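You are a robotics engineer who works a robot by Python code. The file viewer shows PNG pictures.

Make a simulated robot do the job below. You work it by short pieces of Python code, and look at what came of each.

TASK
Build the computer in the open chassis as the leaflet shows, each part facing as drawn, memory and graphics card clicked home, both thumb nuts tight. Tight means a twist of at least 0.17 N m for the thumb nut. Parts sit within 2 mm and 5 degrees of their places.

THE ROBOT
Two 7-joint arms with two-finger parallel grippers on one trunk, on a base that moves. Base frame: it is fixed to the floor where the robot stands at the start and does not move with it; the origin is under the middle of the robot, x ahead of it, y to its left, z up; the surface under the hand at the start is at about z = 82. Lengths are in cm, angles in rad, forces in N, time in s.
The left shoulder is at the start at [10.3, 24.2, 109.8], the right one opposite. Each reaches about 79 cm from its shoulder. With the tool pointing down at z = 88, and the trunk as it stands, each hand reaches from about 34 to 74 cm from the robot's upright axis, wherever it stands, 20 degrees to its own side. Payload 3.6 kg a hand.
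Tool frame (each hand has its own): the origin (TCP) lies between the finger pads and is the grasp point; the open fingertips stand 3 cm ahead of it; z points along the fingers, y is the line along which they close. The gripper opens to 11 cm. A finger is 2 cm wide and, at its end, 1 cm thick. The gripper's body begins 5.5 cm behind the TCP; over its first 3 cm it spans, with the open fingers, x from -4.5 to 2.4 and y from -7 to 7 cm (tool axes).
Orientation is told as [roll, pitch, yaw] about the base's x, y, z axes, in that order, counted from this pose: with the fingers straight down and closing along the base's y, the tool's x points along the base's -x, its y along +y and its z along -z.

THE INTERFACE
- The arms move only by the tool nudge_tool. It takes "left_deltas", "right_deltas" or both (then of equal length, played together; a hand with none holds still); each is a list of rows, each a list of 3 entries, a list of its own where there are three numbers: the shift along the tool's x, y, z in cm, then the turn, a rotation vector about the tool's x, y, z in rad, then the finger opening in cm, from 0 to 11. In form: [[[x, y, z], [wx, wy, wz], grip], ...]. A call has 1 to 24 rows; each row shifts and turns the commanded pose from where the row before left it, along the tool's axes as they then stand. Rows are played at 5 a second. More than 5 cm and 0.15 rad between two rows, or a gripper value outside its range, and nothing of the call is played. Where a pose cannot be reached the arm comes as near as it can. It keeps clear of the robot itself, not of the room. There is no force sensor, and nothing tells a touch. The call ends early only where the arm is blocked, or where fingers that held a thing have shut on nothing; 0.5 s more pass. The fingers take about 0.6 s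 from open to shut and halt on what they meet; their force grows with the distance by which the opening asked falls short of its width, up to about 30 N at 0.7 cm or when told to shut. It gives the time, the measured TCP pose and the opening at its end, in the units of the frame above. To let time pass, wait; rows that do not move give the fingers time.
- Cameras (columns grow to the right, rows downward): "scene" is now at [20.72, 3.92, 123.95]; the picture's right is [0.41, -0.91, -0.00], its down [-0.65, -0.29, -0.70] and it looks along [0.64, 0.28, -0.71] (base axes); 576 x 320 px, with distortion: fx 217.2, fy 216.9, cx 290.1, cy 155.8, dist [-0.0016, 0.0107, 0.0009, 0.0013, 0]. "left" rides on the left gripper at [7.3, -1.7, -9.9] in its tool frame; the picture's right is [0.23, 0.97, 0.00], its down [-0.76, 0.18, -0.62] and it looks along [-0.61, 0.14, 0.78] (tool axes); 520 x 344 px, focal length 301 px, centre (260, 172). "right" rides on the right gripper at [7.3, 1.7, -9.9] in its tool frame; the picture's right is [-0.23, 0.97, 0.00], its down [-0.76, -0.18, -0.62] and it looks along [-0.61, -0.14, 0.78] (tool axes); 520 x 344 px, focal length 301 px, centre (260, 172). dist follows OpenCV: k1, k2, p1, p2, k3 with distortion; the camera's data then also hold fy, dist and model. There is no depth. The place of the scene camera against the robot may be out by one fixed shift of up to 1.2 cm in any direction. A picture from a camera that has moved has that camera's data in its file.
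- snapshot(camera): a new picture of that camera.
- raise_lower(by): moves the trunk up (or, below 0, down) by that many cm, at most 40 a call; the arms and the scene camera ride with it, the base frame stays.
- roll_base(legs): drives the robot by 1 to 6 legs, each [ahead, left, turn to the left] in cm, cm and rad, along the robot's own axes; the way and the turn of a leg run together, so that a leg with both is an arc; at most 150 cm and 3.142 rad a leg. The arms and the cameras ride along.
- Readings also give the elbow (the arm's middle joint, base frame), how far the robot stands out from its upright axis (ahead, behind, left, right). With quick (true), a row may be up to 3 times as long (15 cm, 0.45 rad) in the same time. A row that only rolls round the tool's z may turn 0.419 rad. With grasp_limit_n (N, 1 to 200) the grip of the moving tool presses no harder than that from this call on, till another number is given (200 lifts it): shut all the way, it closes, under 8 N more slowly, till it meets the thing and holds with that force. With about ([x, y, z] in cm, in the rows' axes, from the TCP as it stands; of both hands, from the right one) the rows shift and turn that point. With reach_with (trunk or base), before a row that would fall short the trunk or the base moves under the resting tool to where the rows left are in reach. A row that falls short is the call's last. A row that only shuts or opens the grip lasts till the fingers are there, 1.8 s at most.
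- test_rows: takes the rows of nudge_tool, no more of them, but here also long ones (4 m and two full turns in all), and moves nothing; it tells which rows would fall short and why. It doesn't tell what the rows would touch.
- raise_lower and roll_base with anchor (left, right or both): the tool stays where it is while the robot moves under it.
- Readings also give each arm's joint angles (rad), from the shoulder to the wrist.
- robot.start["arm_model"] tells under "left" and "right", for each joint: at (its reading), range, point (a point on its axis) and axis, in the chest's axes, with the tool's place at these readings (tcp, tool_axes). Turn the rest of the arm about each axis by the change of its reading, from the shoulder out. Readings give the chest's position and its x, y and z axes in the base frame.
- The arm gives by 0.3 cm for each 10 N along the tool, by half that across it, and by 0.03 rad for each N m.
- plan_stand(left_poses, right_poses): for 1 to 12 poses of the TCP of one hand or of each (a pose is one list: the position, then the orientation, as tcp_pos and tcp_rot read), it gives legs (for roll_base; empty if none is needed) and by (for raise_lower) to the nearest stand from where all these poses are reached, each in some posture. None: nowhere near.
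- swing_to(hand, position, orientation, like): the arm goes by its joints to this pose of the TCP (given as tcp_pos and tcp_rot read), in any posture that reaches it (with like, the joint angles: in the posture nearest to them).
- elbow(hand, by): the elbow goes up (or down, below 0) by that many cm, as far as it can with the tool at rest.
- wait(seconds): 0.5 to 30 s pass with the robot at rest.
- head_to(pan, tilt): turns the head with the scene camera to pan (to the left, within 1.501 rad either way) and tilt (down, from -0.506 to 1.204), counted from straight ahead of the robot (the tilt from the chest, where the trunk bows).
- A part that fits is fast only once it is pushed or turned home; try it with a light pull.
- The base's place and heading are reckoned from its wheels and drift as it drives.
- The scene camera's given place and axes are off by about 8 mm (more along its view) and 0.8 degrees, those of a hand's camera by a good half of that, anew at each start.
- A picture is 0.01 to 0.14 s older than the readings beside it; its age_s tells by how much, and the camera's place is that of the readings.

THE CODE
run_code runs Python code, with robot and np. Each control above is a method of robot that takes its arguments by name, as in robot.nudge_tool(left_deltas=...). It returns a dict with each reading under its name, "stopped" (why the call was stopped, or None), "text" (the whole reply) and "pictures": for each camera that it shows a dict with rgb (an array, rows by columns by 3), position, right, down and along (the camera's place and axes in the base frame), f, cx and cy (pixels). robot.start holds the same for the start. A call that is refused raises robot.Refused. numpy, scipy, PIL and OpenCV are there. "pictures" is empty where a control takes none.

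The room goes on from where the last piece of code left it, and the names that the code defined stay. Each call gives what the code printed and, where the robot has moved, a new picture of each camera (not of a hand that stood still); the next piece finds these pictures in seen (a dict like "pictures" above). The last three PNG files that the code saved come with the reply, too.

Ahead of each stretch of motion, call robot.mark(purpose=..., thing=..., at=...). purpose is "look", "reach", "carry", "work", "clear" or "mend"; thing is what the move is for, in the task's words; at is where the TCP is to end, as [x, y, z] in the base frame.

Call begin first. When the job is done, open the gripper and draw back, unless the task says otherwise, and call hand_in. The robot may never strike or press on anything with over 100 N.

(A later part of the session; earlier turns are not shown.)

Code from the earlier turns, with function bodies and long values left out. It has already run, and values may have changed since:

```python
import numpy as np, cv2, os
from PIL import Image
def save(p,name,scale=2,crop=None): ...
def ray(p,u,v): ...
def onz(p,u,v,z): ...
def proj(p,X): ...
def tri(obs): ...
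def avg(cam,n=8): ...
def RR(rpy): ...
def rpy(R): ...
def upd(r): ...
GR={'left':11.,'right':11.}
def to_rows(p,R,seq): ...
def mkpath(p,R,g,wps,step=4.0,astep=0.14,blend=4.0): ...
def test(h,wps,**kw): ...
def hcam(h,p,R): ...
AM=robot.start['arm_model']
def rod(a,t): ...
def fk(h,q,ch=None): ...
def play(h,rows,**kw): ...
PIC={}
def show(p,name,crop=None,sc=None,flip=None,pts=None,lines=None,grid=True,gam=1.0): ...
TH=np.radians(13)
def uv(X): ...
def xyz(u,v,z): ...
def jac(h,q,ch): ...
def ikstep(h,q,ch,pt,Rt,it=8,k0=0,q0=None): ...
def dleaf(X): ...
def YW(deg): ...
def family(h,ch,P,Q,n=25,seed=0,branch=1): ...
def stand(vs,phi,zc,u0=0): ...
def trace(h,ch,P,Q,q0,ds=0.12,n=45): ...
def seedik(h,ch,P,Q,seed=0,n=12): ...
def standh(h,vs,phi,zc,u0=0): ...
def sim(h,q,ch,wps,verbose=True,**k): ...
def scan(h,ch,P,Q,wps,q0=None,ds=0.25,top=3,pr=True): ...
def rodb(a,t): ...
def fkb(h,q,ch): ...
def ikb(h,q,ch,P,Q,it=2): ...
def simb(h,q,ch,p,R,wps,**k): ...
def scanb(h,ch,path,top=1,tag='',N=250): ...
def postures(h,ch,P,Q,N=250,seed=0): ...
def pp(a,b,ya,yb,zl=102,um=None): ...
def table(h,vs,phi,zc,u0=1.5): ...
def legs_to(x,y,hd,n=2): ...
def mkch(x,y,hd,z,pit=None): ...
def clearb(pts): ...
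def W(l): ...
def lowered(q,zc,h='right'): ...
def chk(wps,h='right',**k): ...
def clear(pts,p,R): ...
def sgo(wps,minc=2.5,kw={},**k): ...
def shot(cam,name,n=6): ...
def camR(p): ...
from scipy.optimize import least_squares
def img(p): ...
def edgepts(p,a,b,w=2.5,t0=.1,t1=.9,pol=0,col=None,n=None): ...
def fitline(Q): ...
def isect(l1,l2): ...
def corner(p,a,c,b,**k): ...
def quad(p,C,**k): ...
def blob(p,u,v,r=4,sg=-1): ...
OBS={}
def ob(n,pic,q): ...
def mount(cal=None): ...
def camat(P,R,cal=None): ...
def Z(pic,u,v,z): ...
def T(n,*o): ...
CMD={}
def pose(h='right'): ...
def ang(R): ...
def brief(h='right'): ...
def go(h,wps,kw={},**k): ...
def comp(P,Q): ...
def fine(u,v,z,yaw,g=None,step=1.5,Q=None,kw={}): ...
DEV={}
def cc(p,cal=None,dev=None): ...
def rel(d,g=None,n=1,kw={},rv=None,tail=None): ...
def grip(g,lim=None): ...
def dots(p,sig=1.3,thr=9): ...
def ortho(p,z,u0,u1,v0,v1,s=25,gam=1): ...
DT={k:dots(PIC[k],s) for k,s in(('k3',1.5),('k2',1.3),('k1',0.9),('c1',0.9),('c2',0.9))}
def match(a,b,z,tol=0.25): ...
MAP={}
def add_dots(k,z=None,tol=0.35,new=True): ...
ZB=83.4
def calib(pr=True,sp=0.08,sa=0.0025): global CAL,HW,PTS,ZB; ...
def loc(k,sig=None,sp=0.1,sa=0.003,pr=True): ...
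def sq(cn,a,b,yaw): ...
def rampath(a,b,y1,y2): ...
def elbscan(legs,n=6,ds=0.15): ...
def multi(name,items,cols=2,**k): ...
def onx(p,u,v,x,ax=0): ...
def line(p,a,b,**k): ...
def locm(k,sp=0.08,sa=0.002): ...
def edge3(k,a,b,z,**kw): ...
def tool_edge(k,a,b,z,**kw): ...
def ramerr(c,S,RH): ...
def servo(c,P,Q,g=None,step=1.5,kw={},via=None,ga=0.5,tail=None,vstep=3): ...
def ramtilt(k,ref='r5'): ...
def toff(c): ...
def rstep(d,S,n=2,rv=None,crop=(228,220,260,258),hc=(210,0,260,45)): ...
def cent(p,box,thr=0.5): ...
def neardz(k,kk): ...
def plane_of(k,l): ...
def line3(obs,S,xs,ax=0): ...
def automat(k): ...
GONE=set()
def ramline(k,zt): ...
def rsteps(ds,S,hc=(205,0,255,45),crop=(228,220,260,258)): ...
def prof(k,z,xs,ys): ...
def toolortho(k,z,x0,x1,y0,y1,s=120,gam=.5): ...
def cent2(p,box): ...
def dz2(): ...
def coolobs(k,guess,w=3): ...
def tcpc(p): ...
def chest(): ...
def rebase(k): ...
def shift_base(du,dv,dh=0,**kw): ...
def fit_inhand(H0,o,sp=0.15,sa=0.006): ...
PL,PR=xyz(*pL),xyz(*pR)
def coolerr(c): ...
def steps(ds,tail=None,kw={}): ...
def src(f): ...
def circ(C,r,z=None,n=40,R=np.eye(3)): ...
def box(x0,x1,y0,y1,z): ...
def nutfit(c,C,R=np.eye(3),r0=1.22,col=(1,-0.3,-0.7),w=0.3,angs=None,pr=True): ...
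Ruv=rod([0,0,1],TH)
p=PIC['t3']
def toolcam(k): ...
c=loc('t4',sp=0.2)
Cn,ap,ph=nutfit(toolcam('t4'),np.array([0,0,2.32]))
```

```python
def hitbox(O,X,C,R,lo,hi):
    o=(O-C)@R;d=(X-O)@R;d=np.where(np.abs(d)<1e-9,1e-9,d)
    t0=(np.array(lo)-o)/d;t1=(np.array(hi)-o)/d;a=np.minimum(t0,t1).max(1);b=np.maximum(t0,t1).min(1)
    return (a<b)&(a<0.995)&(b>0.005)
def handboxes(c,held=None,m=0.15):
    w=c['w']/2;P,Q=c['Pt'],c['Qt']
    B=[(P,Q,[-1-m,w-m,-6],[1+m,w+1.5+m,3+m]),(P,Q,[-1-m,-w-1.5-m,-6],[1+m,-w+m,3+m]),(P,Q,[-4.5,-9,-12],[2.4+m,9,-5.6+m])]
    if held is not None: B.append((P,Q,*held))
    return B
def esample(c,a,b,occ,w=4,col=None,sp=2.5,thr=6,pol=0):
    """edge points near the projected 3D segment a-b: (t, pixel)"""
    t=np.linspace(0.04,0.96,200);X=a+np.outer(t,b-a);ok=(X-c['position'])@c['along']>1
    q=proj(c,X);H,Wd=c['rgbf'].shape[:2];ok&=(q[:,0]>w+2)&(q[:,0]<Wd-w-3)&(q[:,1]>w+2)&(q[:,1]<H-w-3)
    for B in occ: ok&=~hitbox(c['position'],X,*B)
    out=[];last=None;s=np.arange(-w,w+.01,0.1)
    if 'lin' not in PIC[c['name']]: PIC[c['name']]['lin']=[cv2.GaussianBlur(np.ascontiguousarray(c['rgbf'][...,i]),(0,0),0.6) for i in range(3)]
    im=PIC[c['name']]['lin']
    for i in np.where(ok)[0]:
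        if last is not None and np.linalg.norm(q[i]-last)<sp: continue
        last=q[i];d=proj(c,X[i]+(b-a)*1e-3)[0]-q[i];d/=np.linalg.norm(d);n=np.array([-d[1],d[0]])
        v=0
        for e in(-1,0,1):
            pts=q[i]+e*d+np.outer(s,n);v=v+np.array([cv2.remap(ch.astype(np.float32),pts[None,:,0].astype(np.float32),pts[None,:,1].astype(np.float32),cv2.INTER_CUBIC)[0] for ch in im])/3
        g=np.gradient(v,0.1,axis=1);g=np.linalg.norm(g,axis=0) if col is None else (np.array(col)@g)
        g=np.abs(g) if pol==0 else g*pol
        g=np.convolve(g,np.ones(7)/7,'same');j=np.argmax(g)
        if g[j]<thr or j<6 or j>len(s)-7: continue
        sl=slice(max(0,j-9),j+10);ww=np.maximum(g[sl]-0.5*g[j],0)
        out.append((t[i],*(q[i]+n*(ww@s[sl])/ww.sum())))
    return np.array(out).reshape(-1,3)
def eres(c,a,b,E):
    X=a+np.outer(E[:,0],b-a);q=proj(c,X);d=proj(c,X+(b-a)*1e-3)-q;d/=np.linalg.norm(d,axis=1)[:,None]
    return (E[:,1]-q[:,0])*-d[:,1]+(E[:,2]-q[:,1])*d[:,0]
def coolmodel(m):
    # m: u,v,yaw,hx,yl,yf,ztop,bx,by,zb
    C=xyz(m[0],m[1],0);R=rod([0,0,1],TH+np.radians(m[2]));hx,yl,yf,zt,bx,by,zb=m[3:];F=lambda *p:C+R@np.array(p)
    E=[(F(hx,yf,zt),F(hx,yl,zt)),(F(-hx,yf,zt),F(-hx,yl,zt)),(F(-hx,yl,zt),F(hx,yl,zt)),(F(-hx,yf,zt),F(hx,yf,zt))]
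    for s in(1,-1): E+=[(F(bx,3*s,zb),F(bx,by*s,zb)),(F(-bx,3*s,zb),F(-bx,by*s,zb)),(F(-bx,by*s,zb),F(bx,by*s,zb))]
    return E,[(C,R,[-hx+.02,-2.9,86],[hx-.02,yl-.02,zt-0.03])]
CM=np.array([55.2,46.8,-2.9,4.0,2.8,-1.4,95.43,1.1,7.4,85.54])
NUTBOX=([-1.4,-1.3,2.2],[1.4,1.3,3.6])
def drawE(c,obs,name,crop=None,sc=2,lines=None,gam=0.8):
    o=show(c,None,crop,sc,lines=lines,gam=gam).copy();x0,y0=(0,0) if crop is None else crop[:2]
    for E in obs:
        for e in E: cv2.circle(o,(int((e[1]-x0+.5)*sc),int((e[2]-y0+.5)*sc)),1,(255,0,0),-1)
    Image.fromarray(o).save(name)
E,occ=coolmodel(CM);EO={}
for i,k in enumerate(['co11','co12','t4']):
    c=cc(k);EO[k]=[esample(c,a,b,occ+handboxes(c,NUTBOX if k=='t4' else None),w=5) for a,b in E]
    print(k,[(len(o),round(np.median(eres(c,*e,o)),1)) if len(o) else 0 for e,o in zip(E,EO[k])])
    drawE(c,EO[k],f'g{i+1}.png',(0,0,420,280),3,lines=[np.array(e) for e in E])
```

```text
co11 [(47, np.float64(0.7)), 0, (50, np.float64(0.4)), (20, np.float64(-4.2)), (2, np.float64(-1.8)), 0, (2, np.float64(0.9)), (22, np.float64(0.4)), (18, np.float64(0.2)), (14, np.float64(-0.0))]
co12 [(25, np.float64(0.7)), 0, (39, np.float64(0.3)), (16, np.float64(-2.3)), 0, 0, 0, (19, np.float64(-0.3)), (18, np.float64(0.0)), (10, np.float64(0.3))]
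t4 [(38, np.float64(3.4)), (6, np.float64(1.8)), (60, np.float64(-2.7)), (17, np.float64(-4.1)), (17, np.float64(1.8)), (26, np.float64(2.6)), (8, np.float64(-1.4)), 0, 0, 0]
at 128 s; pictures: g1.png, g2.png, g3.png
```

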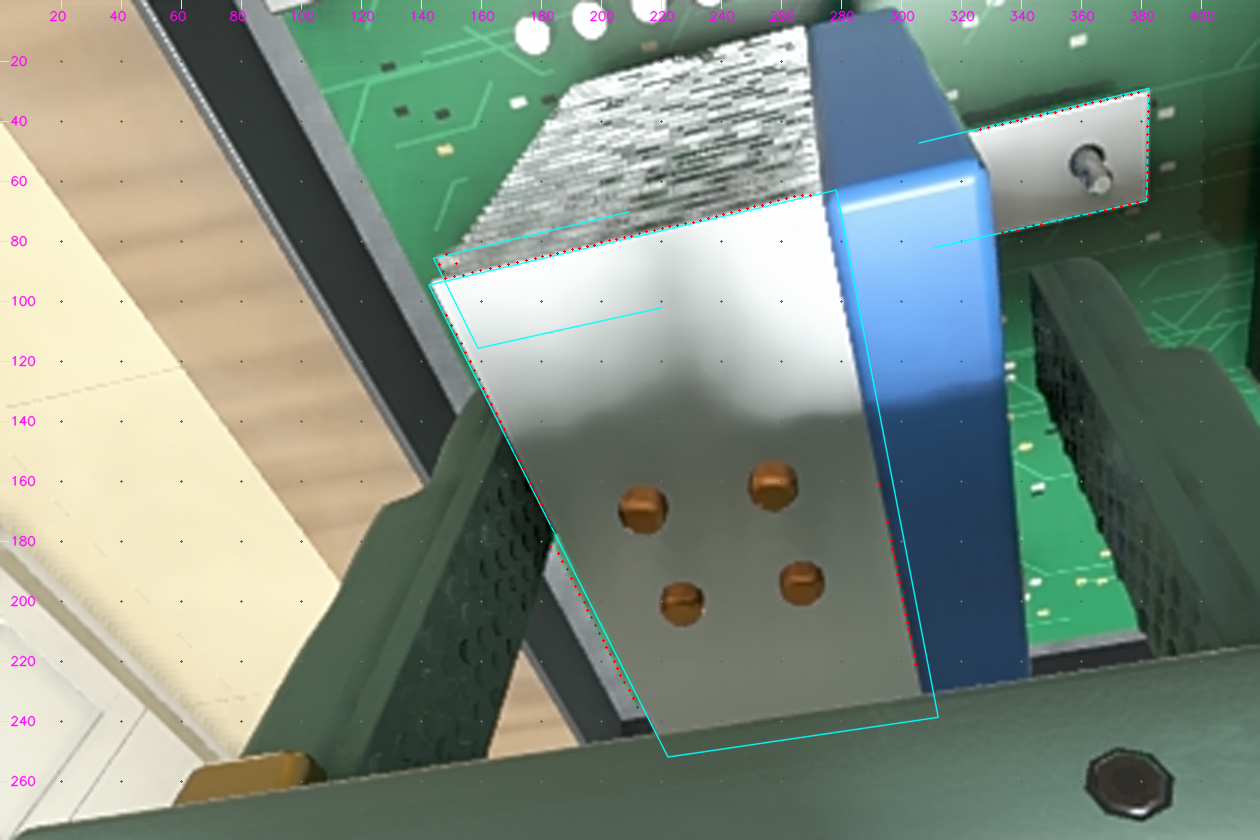

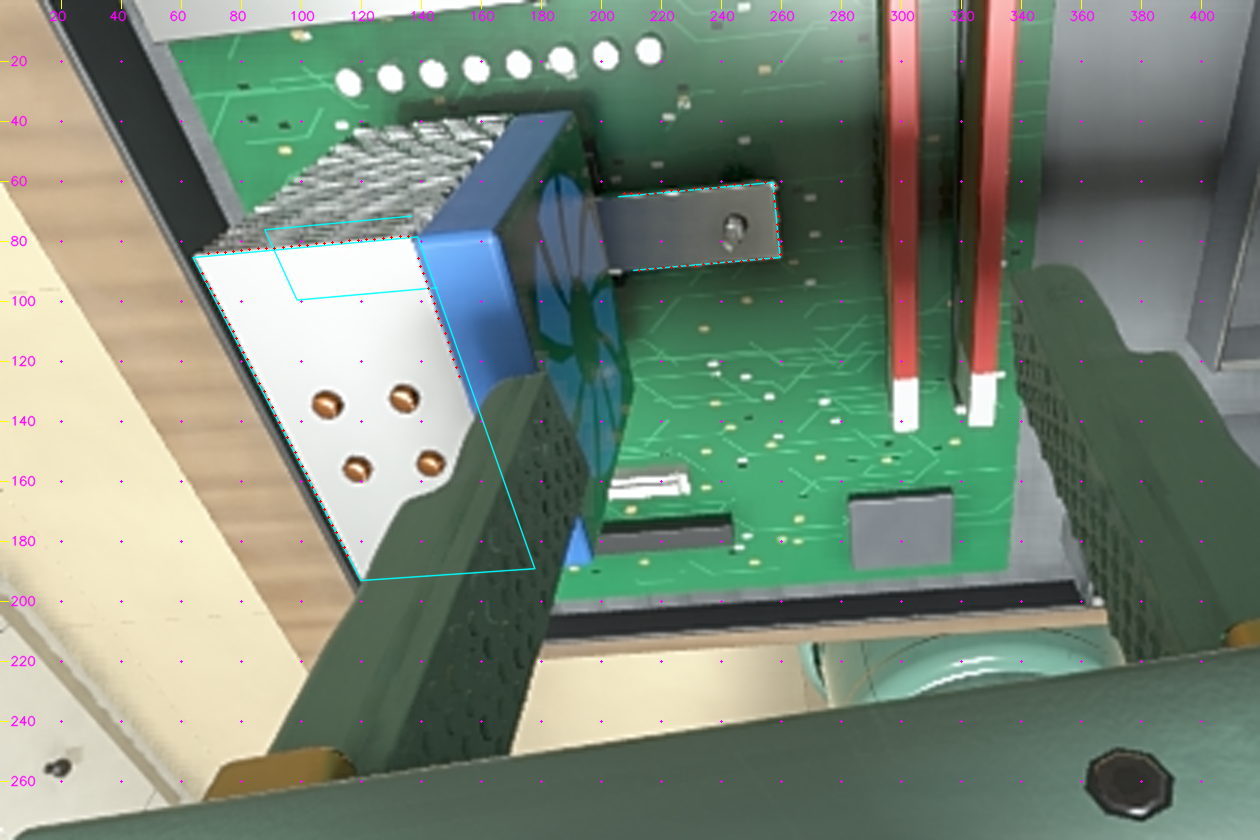

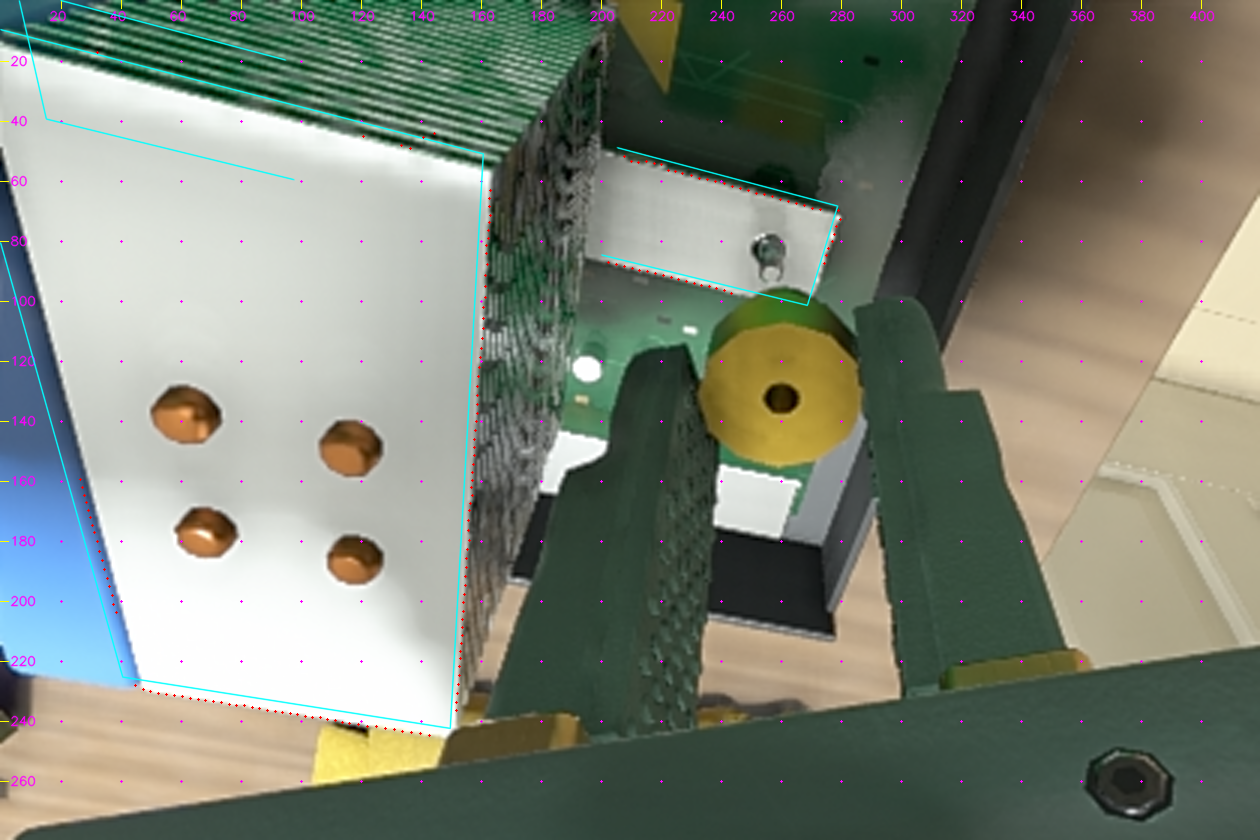

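```python
def capsX(m):
    C=xyz(m[0],m[1],0);R=rod([0,0,1],TH+np.radians(m[2]))
    return np.array([C+R@np.array([x,0.75+y,m[6]+0.13]) for x in(-.8,.8) for y in(-.8,.8)])
def capobs(c,m,occ):
    out={};im=c['rgbf']
    for i,X in enumerate(capsX(m)):
        d=(X-c['position'])@c['along']
        if d<2: continue
        q=proj(c,X)[0];r=int(301/d*0.3*1.5+5)
        if not(r<q[0]<520-r and r<q[1]<344-r): continue
        if any(hitbox(c['position'],circ(X,0.4,n=8),*B).any() for B in occ): continue
        x0,y0=int(q[0])-r,int(q[1])-r;w=im[y0:y0+2*r+1,x0:x0+2*r+1];s=(w[...,0]-w[...,2])/(w.sum(-1)+20);mk=(s>0.08).astype(np.uint8)
        n,lab,st,ce=cv2.connectedComponentsWithStats(mk)
        if n<2: continue
        j=1+np.argmax(st[1:,4]);h=cv2.convexHull(np.argwhere(lab==j)[:,::-1].astype(np.int32));M=cv2.moments(h)
        if M['m00']>20: out[i]=np.array([x0+M['m10']/M['m00'],y0+M['m01']/M['m00']])
    return out
CO={}
def coolsample(k,m,w,held=NUTBOX):
    E,occ=coolmodel(m);c=cc(k);hb=handboxes(c,held)
    EO[k]=[esample(c,a,b,occ+hb,w=w) for a,b in E];CO[k]=capobs(c,m,hb)
def coolres(k,m,d):
    E,_=coolmodel(m);c=cc(k,dev=d);r=[eres(c,*e,o)/0.5/np.sqrt(max(1,len(o)/5)) for e,o in zip(E,EO[k]) if len(o)>3]
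    X=capsX(m);r+=[(proj(c,X[i])[0]-q)/0.8 for i,q in CO[k].items()]
    return np.concatenate(r) if r else np.zeros(0)
CM[5]=-1.3
DEV['t4']=np.r_[xyz(-0.15,-0.08,0),0,0,0]
for it in range(3):
    for k in['co11','co12','t4']: coolsample(k,CM,2.0 if it else 2.5,NUTBOX if k=='t4' else None)
    m0=np.array([55.2,46.8,-2.9,4.0,2.8,-1.3,95.43,1.1,7.4,85.54]);sm=np.array([.2,.2,1,.05,.05,.1,.1,.03,.05,.05])
    def res(x): return np.r_[coolres('co11',x[:10],DEV['co11']),coolres('co12',x[:10],DEV['co12']),coolres('t4',x[:10],x[10:]),(x[:10]-m0)/sm,x[10:13]/.15,x[13:]/.002]
    s=least_squares(res,np.r_[CM,DEV['t4']],x_scale='jac',loss='soft_l1');CM=s.x[:10];DEV['t4']=s.x[10:]
    print(CM,uv(s.x[10:13]),np.degrees(s.x[13:]),s.cost)
c=cc('t4');E,_=coolmodel(CM)
print([(len(o),round(np.median(eres(c,*e,o)),1)) if len(o) else 0 for e,o in zip(E,EO['t4'])],[np.round(proj(c,capsX(CM)[i])[0]-q,1) for i,q in CO['t4'].items()])
print(uv(c['Pt']),ang(c['Qt']))
NH=np.array([0.082,-0.024,2.32]);print('nut bottom',uv(c['Pt']+c['Qt']@(NH+[0,0,2.25])),uv(PL))
multi('g1.png',[('t4',(235,60,290,110),14),('co11',(340,30,390,80),14)],lines=[circ(X,r,z) for X in(PL,PR) for r,z in((0.2,86.84),(0.35,85.54))],gam=1.3)
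```

```text
[55.196 46.82  -3.141  4.026  2.786 -1.257 95.418  1.097  7.433 85.486] [-0.132 -0.113 -0.032] [ 0.143  0.037 -0.109] 24.620740399711526
[55.197 46.818 -3.092  4.023  2.779 -1.255 95.413  1.096  7.427 85.501] [-0.133 -0.131 -0.045] [ 0.181  0.023 -0.07 ] 17.472213069663134
[55.196 46.817 -3.053  4.022  2.777 -1.255 95.41   1.096  7.425 85.506] [-0.137 -0.136 -0.049] [ 0.19   0.017 -0.045] 14.526447966023765
[(35, np.float64(0.2)), (55, np.float64(0.0)), (58, np.float64(0.0)), (57, np.float64(-0.1)), (15, np.float64(-0.2)), (26, np.float64(0.1)), (7, np.float64(0.3)), 0, 0, 0] [array([-0.3,  0. ]), array([-0.1,  0. ]), array([-0.3,  0.1]), array([-0.4, -0.1])]
[55.312 53.231 94.019] [ 0.363 -0.216 24.897]
nut bottom [55.251 53.208 89.449] [55.458 53.018 85.094]
at 128 s; pictures: g1.png
```

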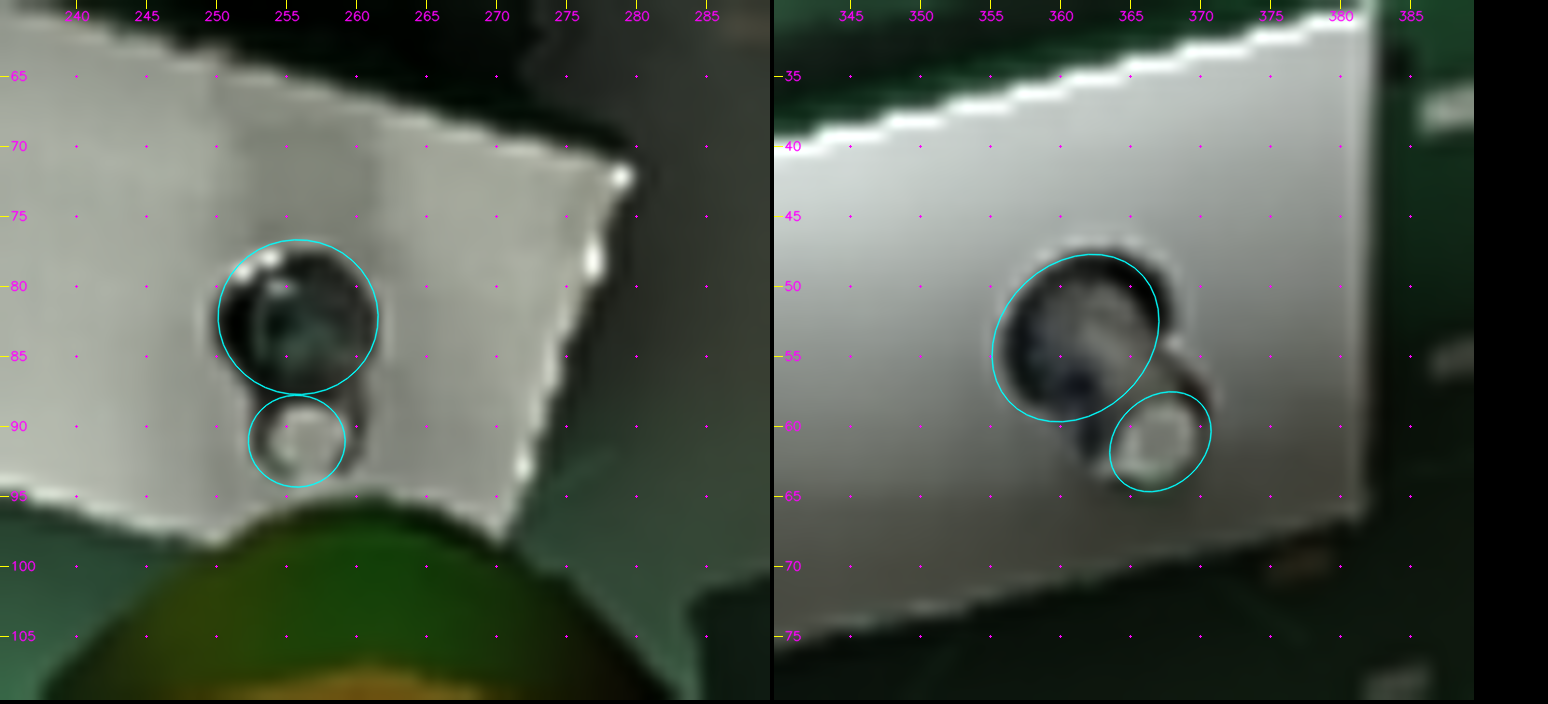

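```python
SL=onz(cc('t4'),256.5,91.0,86.84);print(uv(SL))
def locc(k,d0=None,held=NUTBOX,pr=True):
    DEV[k]=np.zeros(6) if d0 is None else d0.copy()
    for w in(6,3,2):
        coolsample(k,CM,w,held)
        if w==6:
            for i in(0,1,2): 
                if CO[k]: EO[k][i]=EO[k][i][:0]
        s=least_squares(lambda d:np.r_[coolres(k,CM,d),(d[:3]-xyz(-.12,-.05,-.03))/.12,d[3:]/.002],DEV[k],x_scale='jac',loss='soft_l1');DEV[k]=s.x
    c=cc(k);E,_=coolmodel(CM)
    if pr:
        print(k,'dev',uv(s.x[:3]),np.round(np.degrees(uv(s.x[3:])),2),'cost',round(s.cost,1),[(len(o),round(float(np.median(eres(c,*e,o))),1)) for e,o in zip(E,EO[k]) if len(o)>3],len(CO[k]))
        print('  true',uv(c['Pt']),ang(c['Qt']));toff(c)
    return c
def nuterr(c,S):
    b=c['Pt']+c['Qt']@(NH+[0,0,2.3]);print('  nut bottom - stud tip',uv(b-S),'nut top z',round((c['Pt']+c['Qt']@NH)[2],3))
def nutpose(S,dz,yaw):
    Q=YW(yaw);return S+[0,0,dz]-Q@(NH+[0,0,2.3]),Q
c=cc('t4')
servo(c,*nutpose(SL,0.35,385),step=0.8)
shot('right','t5');c=locc('t5',DEV['t4']);nuterr(c,SL)
drawE(c,EO['t5'],'g1.png',(0,0,420,280),3,lines=[np.array(e) for e in coolmodel(CM)[0]])
```

```text
[55.446 53.063 86.84 ]
uv [55.548 53.041 91.662] rpy [-0.34  0.07 24.91] w 2.4 off [-0.15   0.102 -0.229] [-0.12 -0.1  -0.14] q [ 1.32  0.61 -1.58  1.28 -2.24  1.57 -2.51] t 129.2 
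t5 dev [-0.176  0.017  0.054] [ 0.02 -0.11 -0.01] cost 3.9 [(33, 0.1), (48, 0.0), (5, 0.1), (9, -0.0), (29, -0.2)] 3
  true [55.399 53.062 91.716] [-0.368 -0.038 24.908]
   true-cmd [-0.305  0.108 -0.174] [-0.096 -0.217 -0.143]
  nut bottom - stud tip [-0.096 -0.083  0.256] nut top z 89.396
at 129 s; pictures: scene, right, g1.png
```

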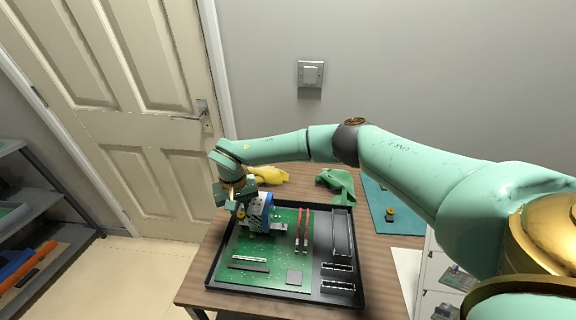

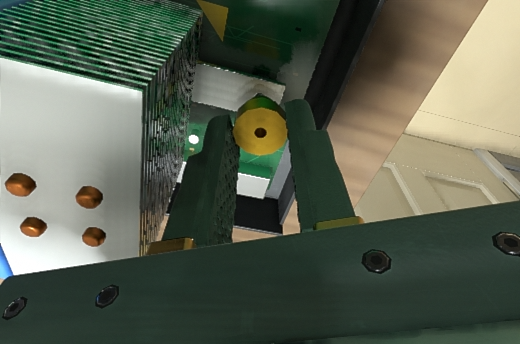

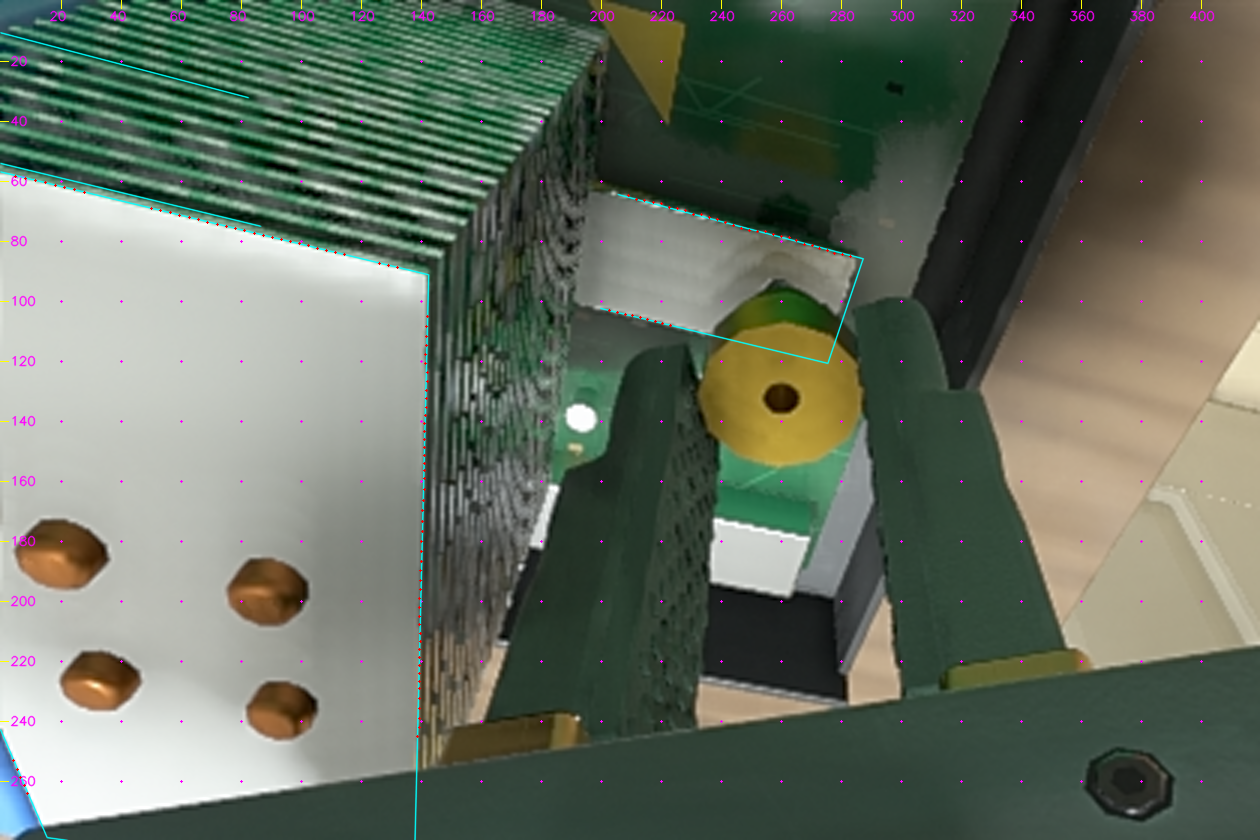

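```python
SL=xyz(55.45,53.045,86.84)
steps([(0.10,0.06,-0.1),(0.10,0.06,-0.35),(0.10,0.06,-0.6)])
shot('right','t6');c=locc('t6',DEV['t5']);nuterr(c,SL)
Cn,ap,ph=nutfit(toolcam('t6'),np.array([0,0,2.32]))
shot('scene','st6');multi('g1.png',[('t6',(190,50,320,170),5),(PIC['st6'],(220,180,275,235),12)],gam=0.7)
```

```text
uv [55.846 52.929 91.419] rpy [-0.35  0.09 24.94] w 2.4 off [ 0.048 -0.069  0.128] [-0.15 -0.08 -0.11] q [ 1.32  0.61 -1.58  1.26 -2.24  1.56 -2.52] t 130.0 
t6 dev [-0.218  0.023 -0.026] [ 0.32 -0.16 -0.03] cost 5.5 [(38, 0.0), (49, -0.1), (9, 0.1), (29, -0.2), (5, 0.1)] 3
  true [55.67  53.036 91.393] [-0.127 -0.184 24.913]
   true-cmd [-0.13   0.031  0.102] [ 0.185 -0.232 -0.138]
  nut bottom - stud tip [ 0.173 -0.068 -0.068] nut top z 89.072
nut [ 0.085 -0.019] apothem 1.216 phase 0.5 rms 0.0066
at 130 s; pictures: scene, right, g1.png
```

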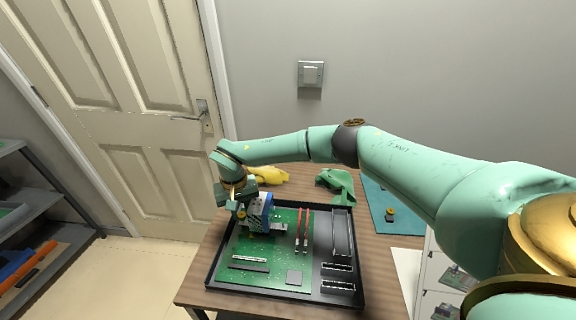

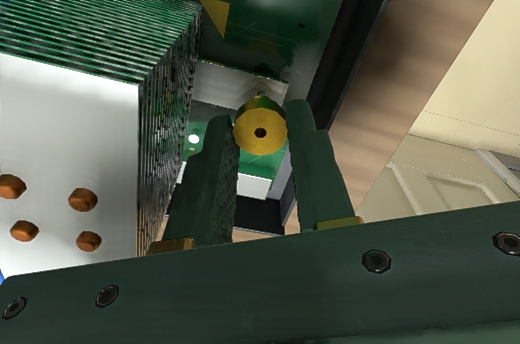

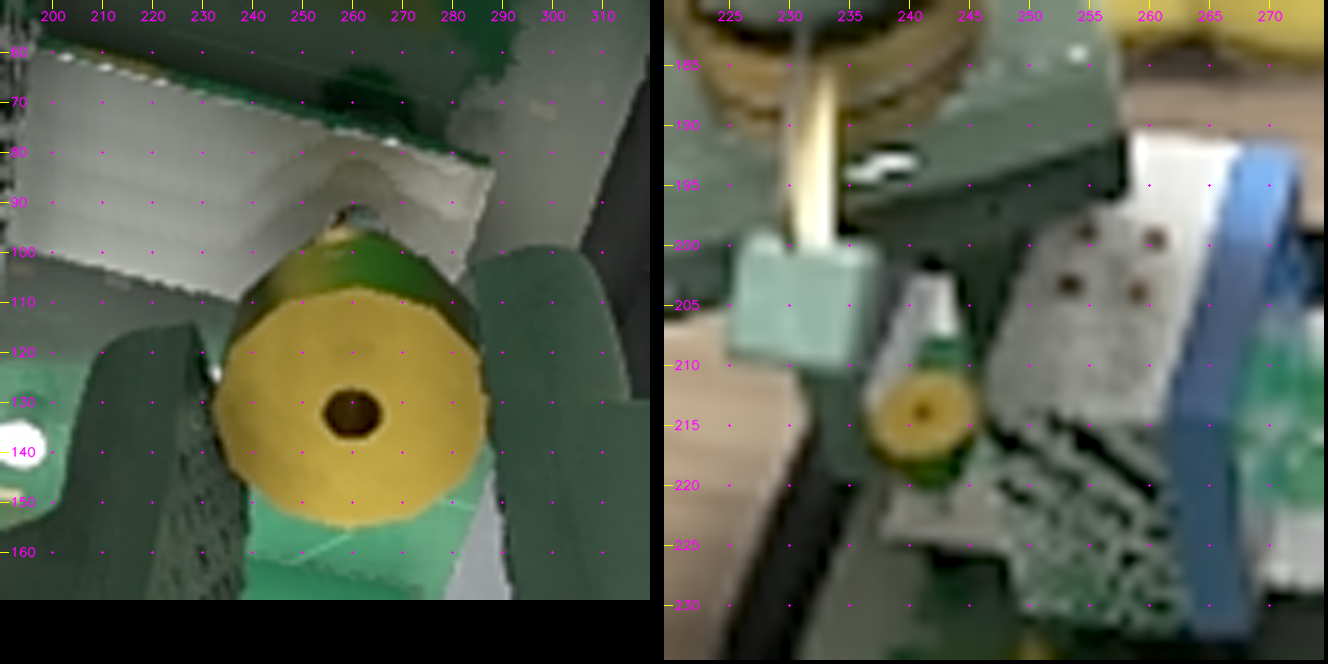

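```python
steps([(-0.09,0.03,0.05),(-0.17,0.06,0.03)])
shot('right','t7');c=locc('t7',DEV['t6']);nuterr(c,SL)
Cn,ap,ph=nutfit(toolcam('t7'),np.array([0,0,2.32]))
shot('scene','st7');multi('g1.png',[('t7',(190,50,320,170),5),(PIC['st7'],(220,180,275,235),12)],gam=0.7)
```

```text
uv [55.714 53.016 91.167] rpy [-0.23  0.15 24.9 ] w 2.4 off [ 0.086 -0.042 -0.153] [-0.07  0.02 -0.15] q [ 1.31  0.61 -1.58  1.26 -2.24  1.56 -2.52] t 130.6 
t7 dev [-0.243  0.004 -0.012] [-0.01 -0.14 -0.19] cost 6.2 [(33, 0.0), (45, -0.2), (7, 0.1), (29, -0.2)] 1
  true [55.508 53.017 91.156] [-0.305  0.029 24.716]
   true-cmd [-0.117 -0.047 -0.165] [-0.072 -0.128 -0.335]
  nut bottom - stud tip [ 0.002 -0.107 -0.304] nut top z 88.836
nut [ 0.085 -0.017] apothem 1.215 phase 0.3 rms 0.0071
at 131 s; pictures: scene, g1.png
```

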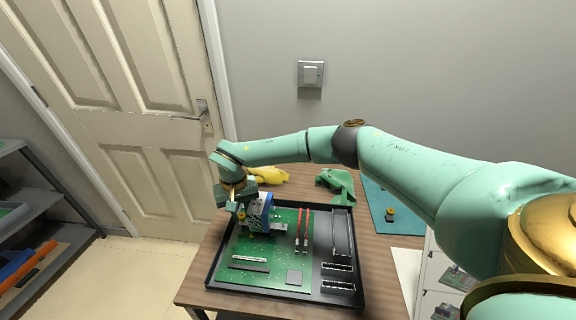

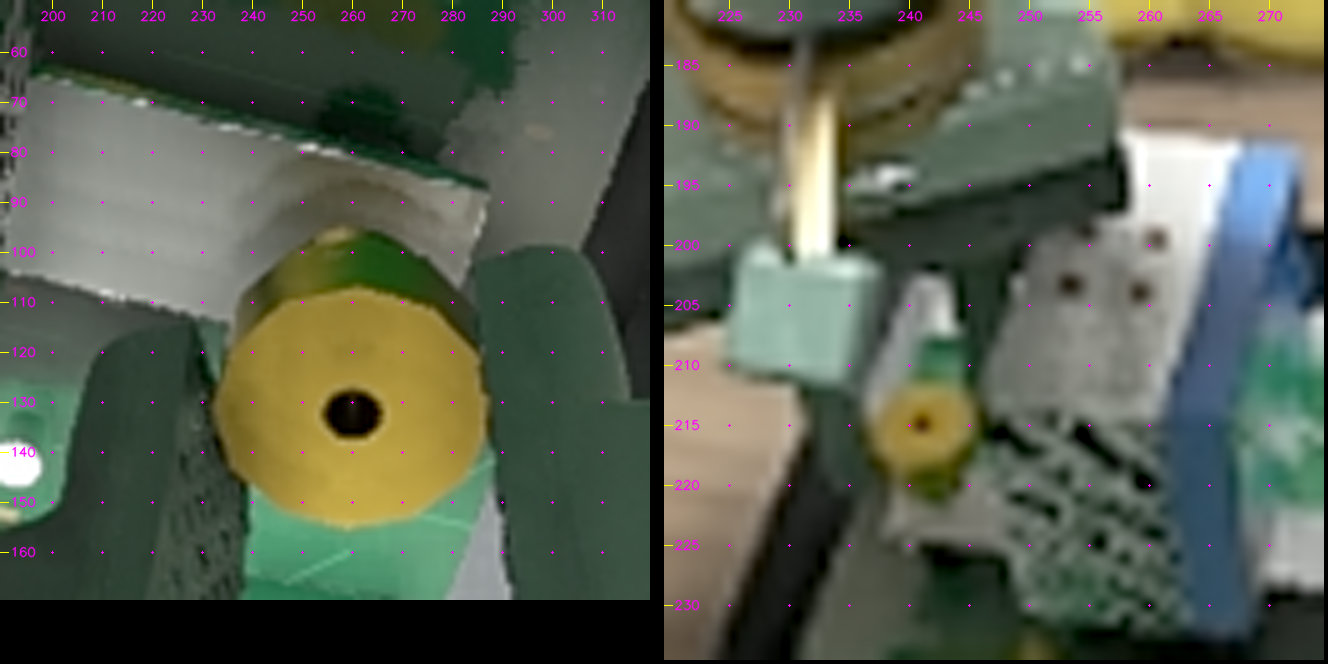

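```python
steps([(0,0.03,-0.2),(0,0.05,-0.4)])
shot('right','t8');c=locc('t8',DEV['t7']);nuterr(c,SL)
Cn,ap,ph=nutfit(toolcam('t8'),np.array([0,0,2.32]))
shot('scene','st8');multi('g1.png',[('t8',(190,50,320,170),5),(PIC['st8'],(220,180,275,235),12)],gam=0.7)
```

```text
uv [55.575 53.007 90.936] rpy [-0.39 -0.11 25.01] w 2.4 off [-0.053 -0.101  0.015] [-0.09 -0.28 -0.04] q [ 1.31  0.61 -1.58  1.26 -2.24  1.55 -2.51] t 131.5 
t8 dev [-0.165  0.036 -0.011] [ 0.02 -0.07 -0.04] cost 4.9 [(35, 0.1), (41, -0.3), (5, 0.1), (29, -0.1)] 1
  true [55.429 53.048 90.924] [-0.401 -0.185 24.975]
   true-cmd [-0.195 -0.071  0.004] [-0.057 -0.361 -0.076]
  nut bottom - stud tip [-0.058 -0.077 -0.536] nut top z 88.604
nut [ 0.09  -0.018] apothem 1.217 phase 0.1 rms 0.0076
at 131 s; pictures: scene, g1.png
```

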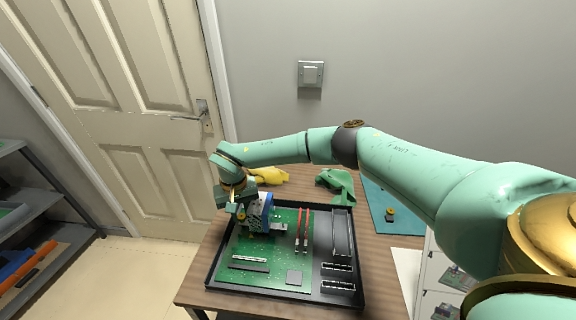

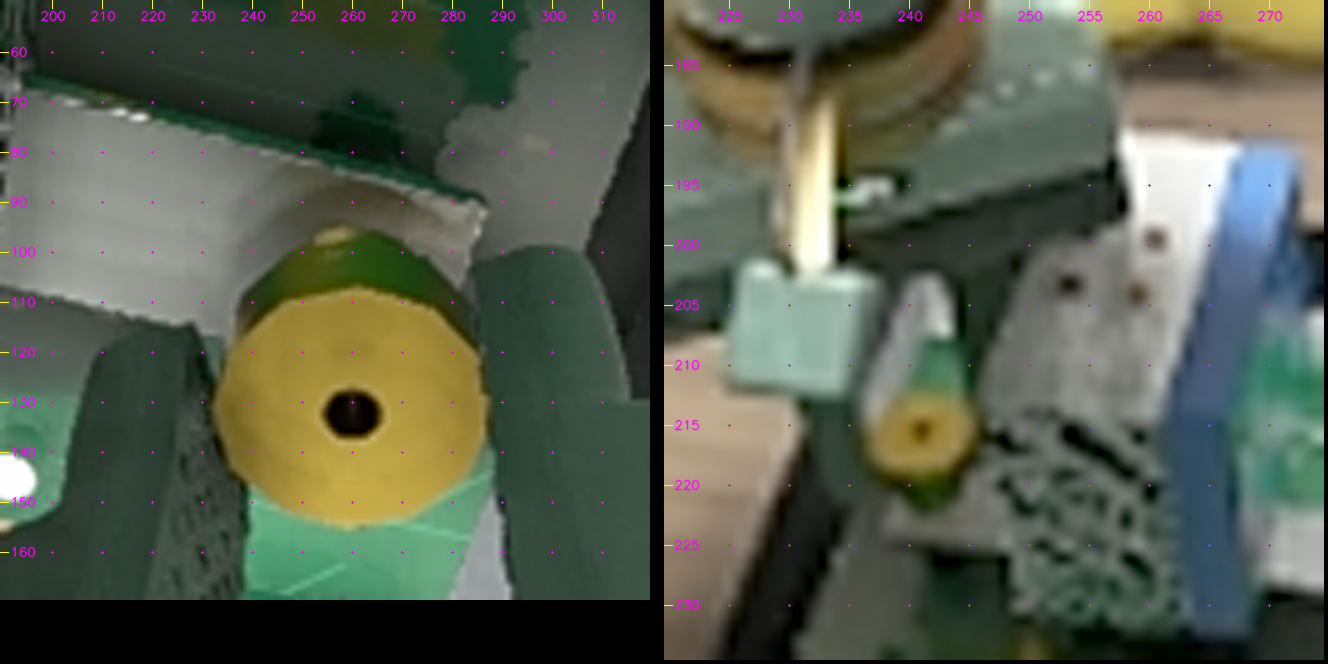

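```python
def screwrows(p,R,dyaw,d,g,ax,astep=0.145):
    n=int(np.ceil(abs(np.radians(dyaw))/astep));A=p+R@ax;seq=[]
    for i in range(1,n+1):
        Q=rod([0,0,1],np.radians(dyaw)*i/n)@R;seq.append((A-Q@ax+xyz(*d)*i/n,Q,g))
    return seq
def screw(dyaw,d=(0,0,0),kw={},tail=None):
    p,R=CMD['right'];seq=screwrows(p,R,dyaw,d,GR['right'],np.r_[NH[:2],0]);CMD['right']=seq[-1][:2];rows=to_rows(p,R,seq)
    if tail is not None: rows.append([[0,0,0],[0,0,0],float(tail)])
    return play('right',rows,**kw)
def nlook(k,prev,S,sc=(215,175,280,240)):
    shot('right',k);c=locc(k,DEV[prev]);nuterr(c,S)
    Cn,ap,ph=nutfit(toolcam(k),np.array([0,0,NH[2]]))
    shot('scene','s'+k);multi('g1.png',[(k,(0,0,420,280),2),(PIC['s'+k],sc,9)],gam=0.7);return c
robot.mark(purpose='work',thing='thumb nut',at=[float(x) for x in xyz(55.46,53.04,90.4)])
screw(-115,(0,0,-0.15))
c=nlook('t9','t8',SL)
```

```text
uv [55.712 52.96  90.753] rpy [ -0.31  -0.03 -90.07] w 2.4 off [ 0.124 -0.01  -0.018] [-0.13  0.13 -0.12] q [ 1.14  0.59 -1.28  1.26 -2.49  1.73 -0.63] t 134.9 
t9 dev [-0.104  0.09  -0.069] [ 0.03 -0.    0.  ] cost 0.8 [(14, 0.0)] 0
  true [55.608 53.058 90.684] [ -0.308   0.003 -90.065]
   true-cmd [ 0.015  0.089 -0.087] [-0.111  0.121 -0.116]
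  nut bottom - stud tip [ 0.109  0.095 -0.776] nut top z 88.364
nut [ 0.083 -0.023] apothem 1.201 phase 1.8 rms 0.0139
at 135 s; pictures: scene, right, g1.png
```

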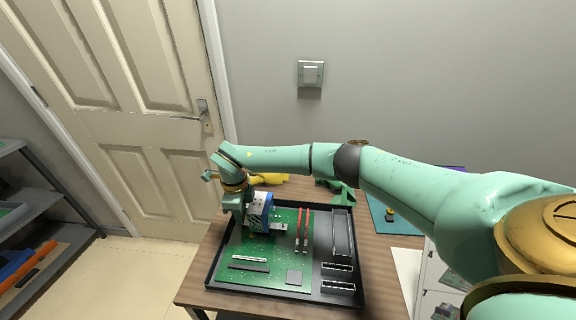

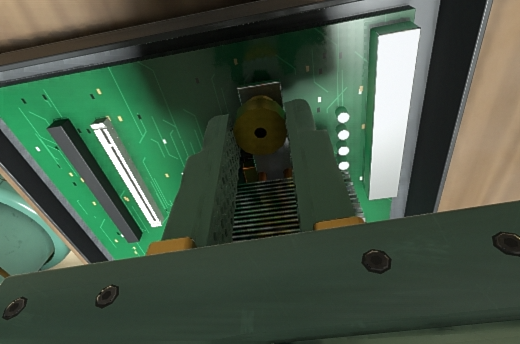

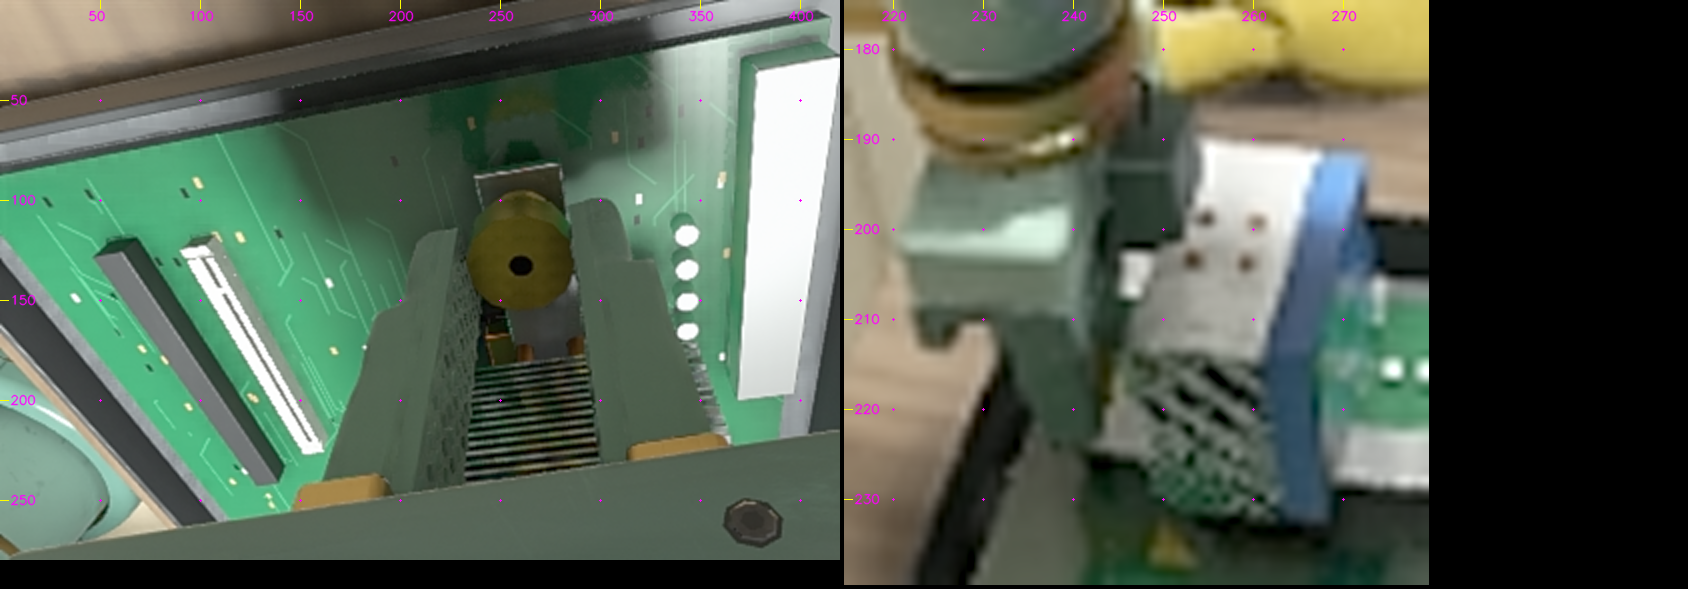

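```python
def locc(k,d0=None,held=NUTBOX,pr=True):
    DEV[k]=np.r_[xyz(-.14,0,-.03),0,0,0];p=PIC[k];c=cc(k)
    DT[k]=dots(p,np.clip(34/(c['position'][2]-ZB),0.9,2.4),6)
    for w in(6,3,2):
        coolsample(k,CM,w,held)
        if w==6 and CO[k]:
            for i in(0,1,2): EO[k][i]=EO[k][i][:0]
        for n in MAP: OBS[n].pop(k,None)
        c=cc(k);ns=[n for n in MAP if len(OBS[n])>0];X=np.array([MAP[n] for n in ns]);U=np.zeros((0,2));XX=np.zeros((0,3));nn=[]
        if len(DT[k]):
            vis=~hitbox(c['position'],X,*coolmodel(CM)[1][0])
            for B in handboxes(c,held): vis&=~hitbox(c['position'],X,*B)
            for q in np.array(DT[k])[:,:2]:
                d=np.linalg.norm(X-onz(c,*q,ZB),axis=1)+10*~vis;j=np.argmin(d)
                if d[j]<(0.3 if w==6 else 0.12): U=np.r_[U,[q]];XX=np.r_[XX,[X[j]]];nn.append(ns[j])
        s=least_squares(lambda d:np.r_[coolres(k,CM,d),(proj(cc(k,dev=d),XX)-U).ravel()/0.4 if len(U) else [],(d[:3]-xyz(-.14,0,-.03))/.12,d[3:]/.002],DEV[k],x_scale='jac',loss='soft_l1');DEV[k]=s.x
    c=cc(k);E,_=coolmodel(CM)
    if pr:
        print(k,'dev',uv(s.x[:3]),np.round(np.degrees(uv(s.x[3:])),2),'cost',round(s.cost,1),[(len(o),round(float(np.median(eres(c,*e,o))),1)) for e,o in zip(E,EO[k]) if len(o)>3],'caps',len(CO[k]),'dots',len(U),len(DT[k]))
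        print('  true',uv(c['Pt']),ang(c['Qt']));toff(c)
    return c
c=locc('t9');nuterr(c,SL)
print(AM['right']['range'])
```

```text
t9 dev [-0.191  0.184 -0.074] [-0.33  0.06  0.09] cost 12.0 [(16, 0.7)] caps 0 dots 10 14
  true [55.505 53.058 90.679] [ -0.369  -0.353 -89.974]
   true-cmd [-0.087  0.084 -0.092] [-0.47   0.163 -0.026]
  nut bottom - stud tip [ 0.001  0.067 -0.781] nut top z 88.359
[[-1.152  2.967]
 [-0.401  2.566]
 [-2.566  2.566]
 [ 0.035  2.513]
 [-2.862  2.862]
 [-2.862  2.862]
 [-3.002  3.002]]
at 135 s; pictures: none, as the robot has not moved
```

```python
p,R=CMD['right'];rows=to_rows(p,R,screwrows(p,R,-185,(0,0,-0.25),0,np.r_[NH[:2],0]))
r=robot.test_rows(right_deltas=rows);print(r['text'][:400])
if 'short' not in r['text'] or 'no row' in r['text'].lower() or 'none' in r['text'].lower():
    screw(-185,(0,0,-0.25))
    c=nlook('t10','t9',SL)
```

```text
every row is in reach
uv [55.64  53.152 90.338] rpy [-0.08  0.35 85.31] w 2.4 off [ 0.093  0.016 -0.183] [-0.23  0.12  0.26] q [ 1.1   0.57 -1.22  1.25 -2.56  1.76  2.56] t 139.8 
t10 dev [-0.202 -0.074  0.041] [-0.03 -0.    0.11] cost 8.0 [(11, 0.0), (27, 0.2), (100, 0.1)] caps 3 dots 0 0
  true [55.439 53.069 90.379] [-0.082  0.384 85.423]
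   true-cmd [-0.105 -0.072 -0.142] [-0.272  0.108  0.372]
  nut bottom - stud tip [ 0.01  -0.091 -1.08 ] nut top z 88.06
nut [ 0.069 -0.154] apothem 1.244 phase 3.2 rms 0.1457
at 140 s; pictures: scene, right, g1.png
```

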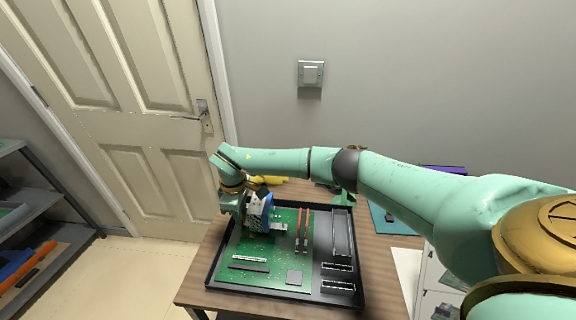

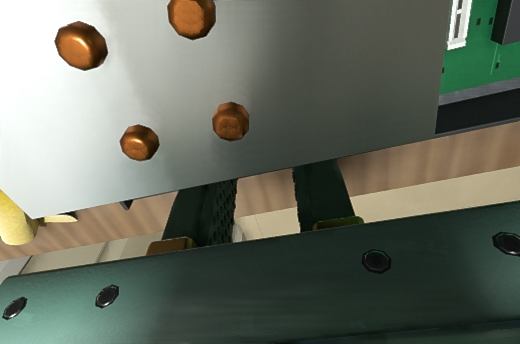

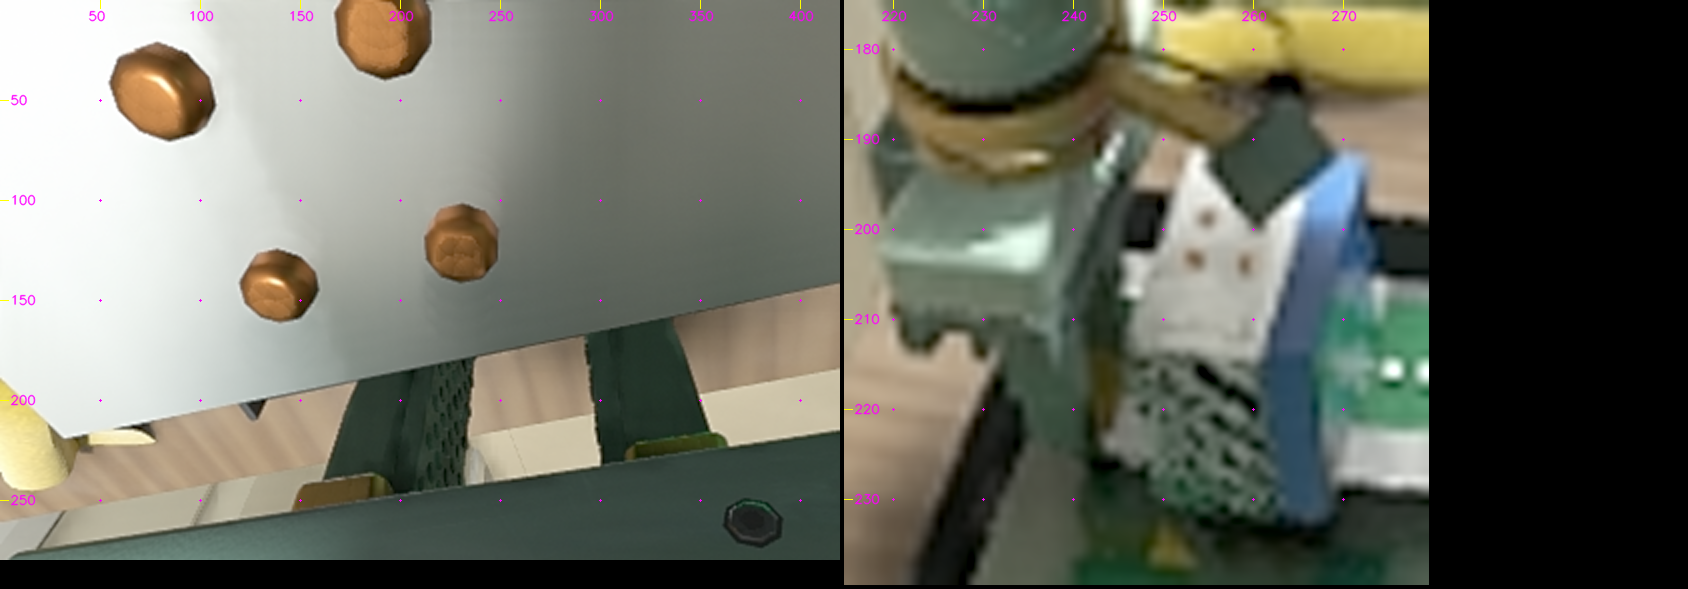

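```python
def rewind(dyaw,up=1.0,g=3.0):
    p,R=CMD['right'];rows=[[[0,0,0],[0,0,0],g]];seq=[(p+[0,0,up],rod([0,0,1],0.1)@R,g)]
    rows+=to_rows(p,R,seq);p,R=seq[-1][:2];a=np.radians(dyaw)-0.1;n=int(np.ceil(a/0.4))
    rows+=[[[0,0,0],[0,0,float(-a/n)],g]]*n;CMD['right']=(p,R@rod([0,0,1],-a));return play('right',rows)
print(ang(CMD['right'][1]))
rewind(300)
shot('right','t11');c=locc('t11')
def nutat(k,S):
    c=cc(k);q=blob(PIC[k],*proj(c,np.r_[S[:2],88.0])[0],9);best=min(np.arange(87,89.5,.005),key=lambda z:np.linalg.norm((onz(c,*q,z)-S)[:2]));X=onz(c,*q,best)
    print('  nut top by stud axis',uv(X));Cn,ap,ph=nutfit(c,X,Ruv);print('  in tool',c['Qt'].T@(Cn-c['Pt']));return Cn,ph
Cn,ph=nutat('t11',SL)
shot('scene','st11');multi('g1.png',[('t11',(0,0,420,280),2),(PIC['st11'],(215,175,280,240),9)],gam=0.7)
```

```text
[-0.182  0.108 85.051]
uv [55.469 53.084 91.456] rpy [-0.06 -0.27 25.51] w 3.03 off [-0.079 -0.052 -0.064] [ 0.17 -0.09  0.46] q [ 1.52  0.58 -1.93  1.28 -1.93  1.33 -2.41] t 143.5 
t11 dev [-0.137  0.063  0.002] [ 0.01 -0.14 -0.05] cost 5.5 [(32, 0.0), (46, -0.0), (9, 0.1), (29, -0.3)] caps 2 dots 0 0
  true [55.369 53.149 91.458] [-0.112 -0.401 25.461]
   true-cmd [-0.179  0.004 -0.062] [ 0.186 -0.218  0.41 ]
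  nut top by stud axis [55.452 53.041 88.015]
nut [-0.009  0.003] apothem 1.226 phase 25.5 rms 0.0071
  in tool [ 0.002 -0.12   3.444]
at 143 s; pictures: scene, right, g1.png
```

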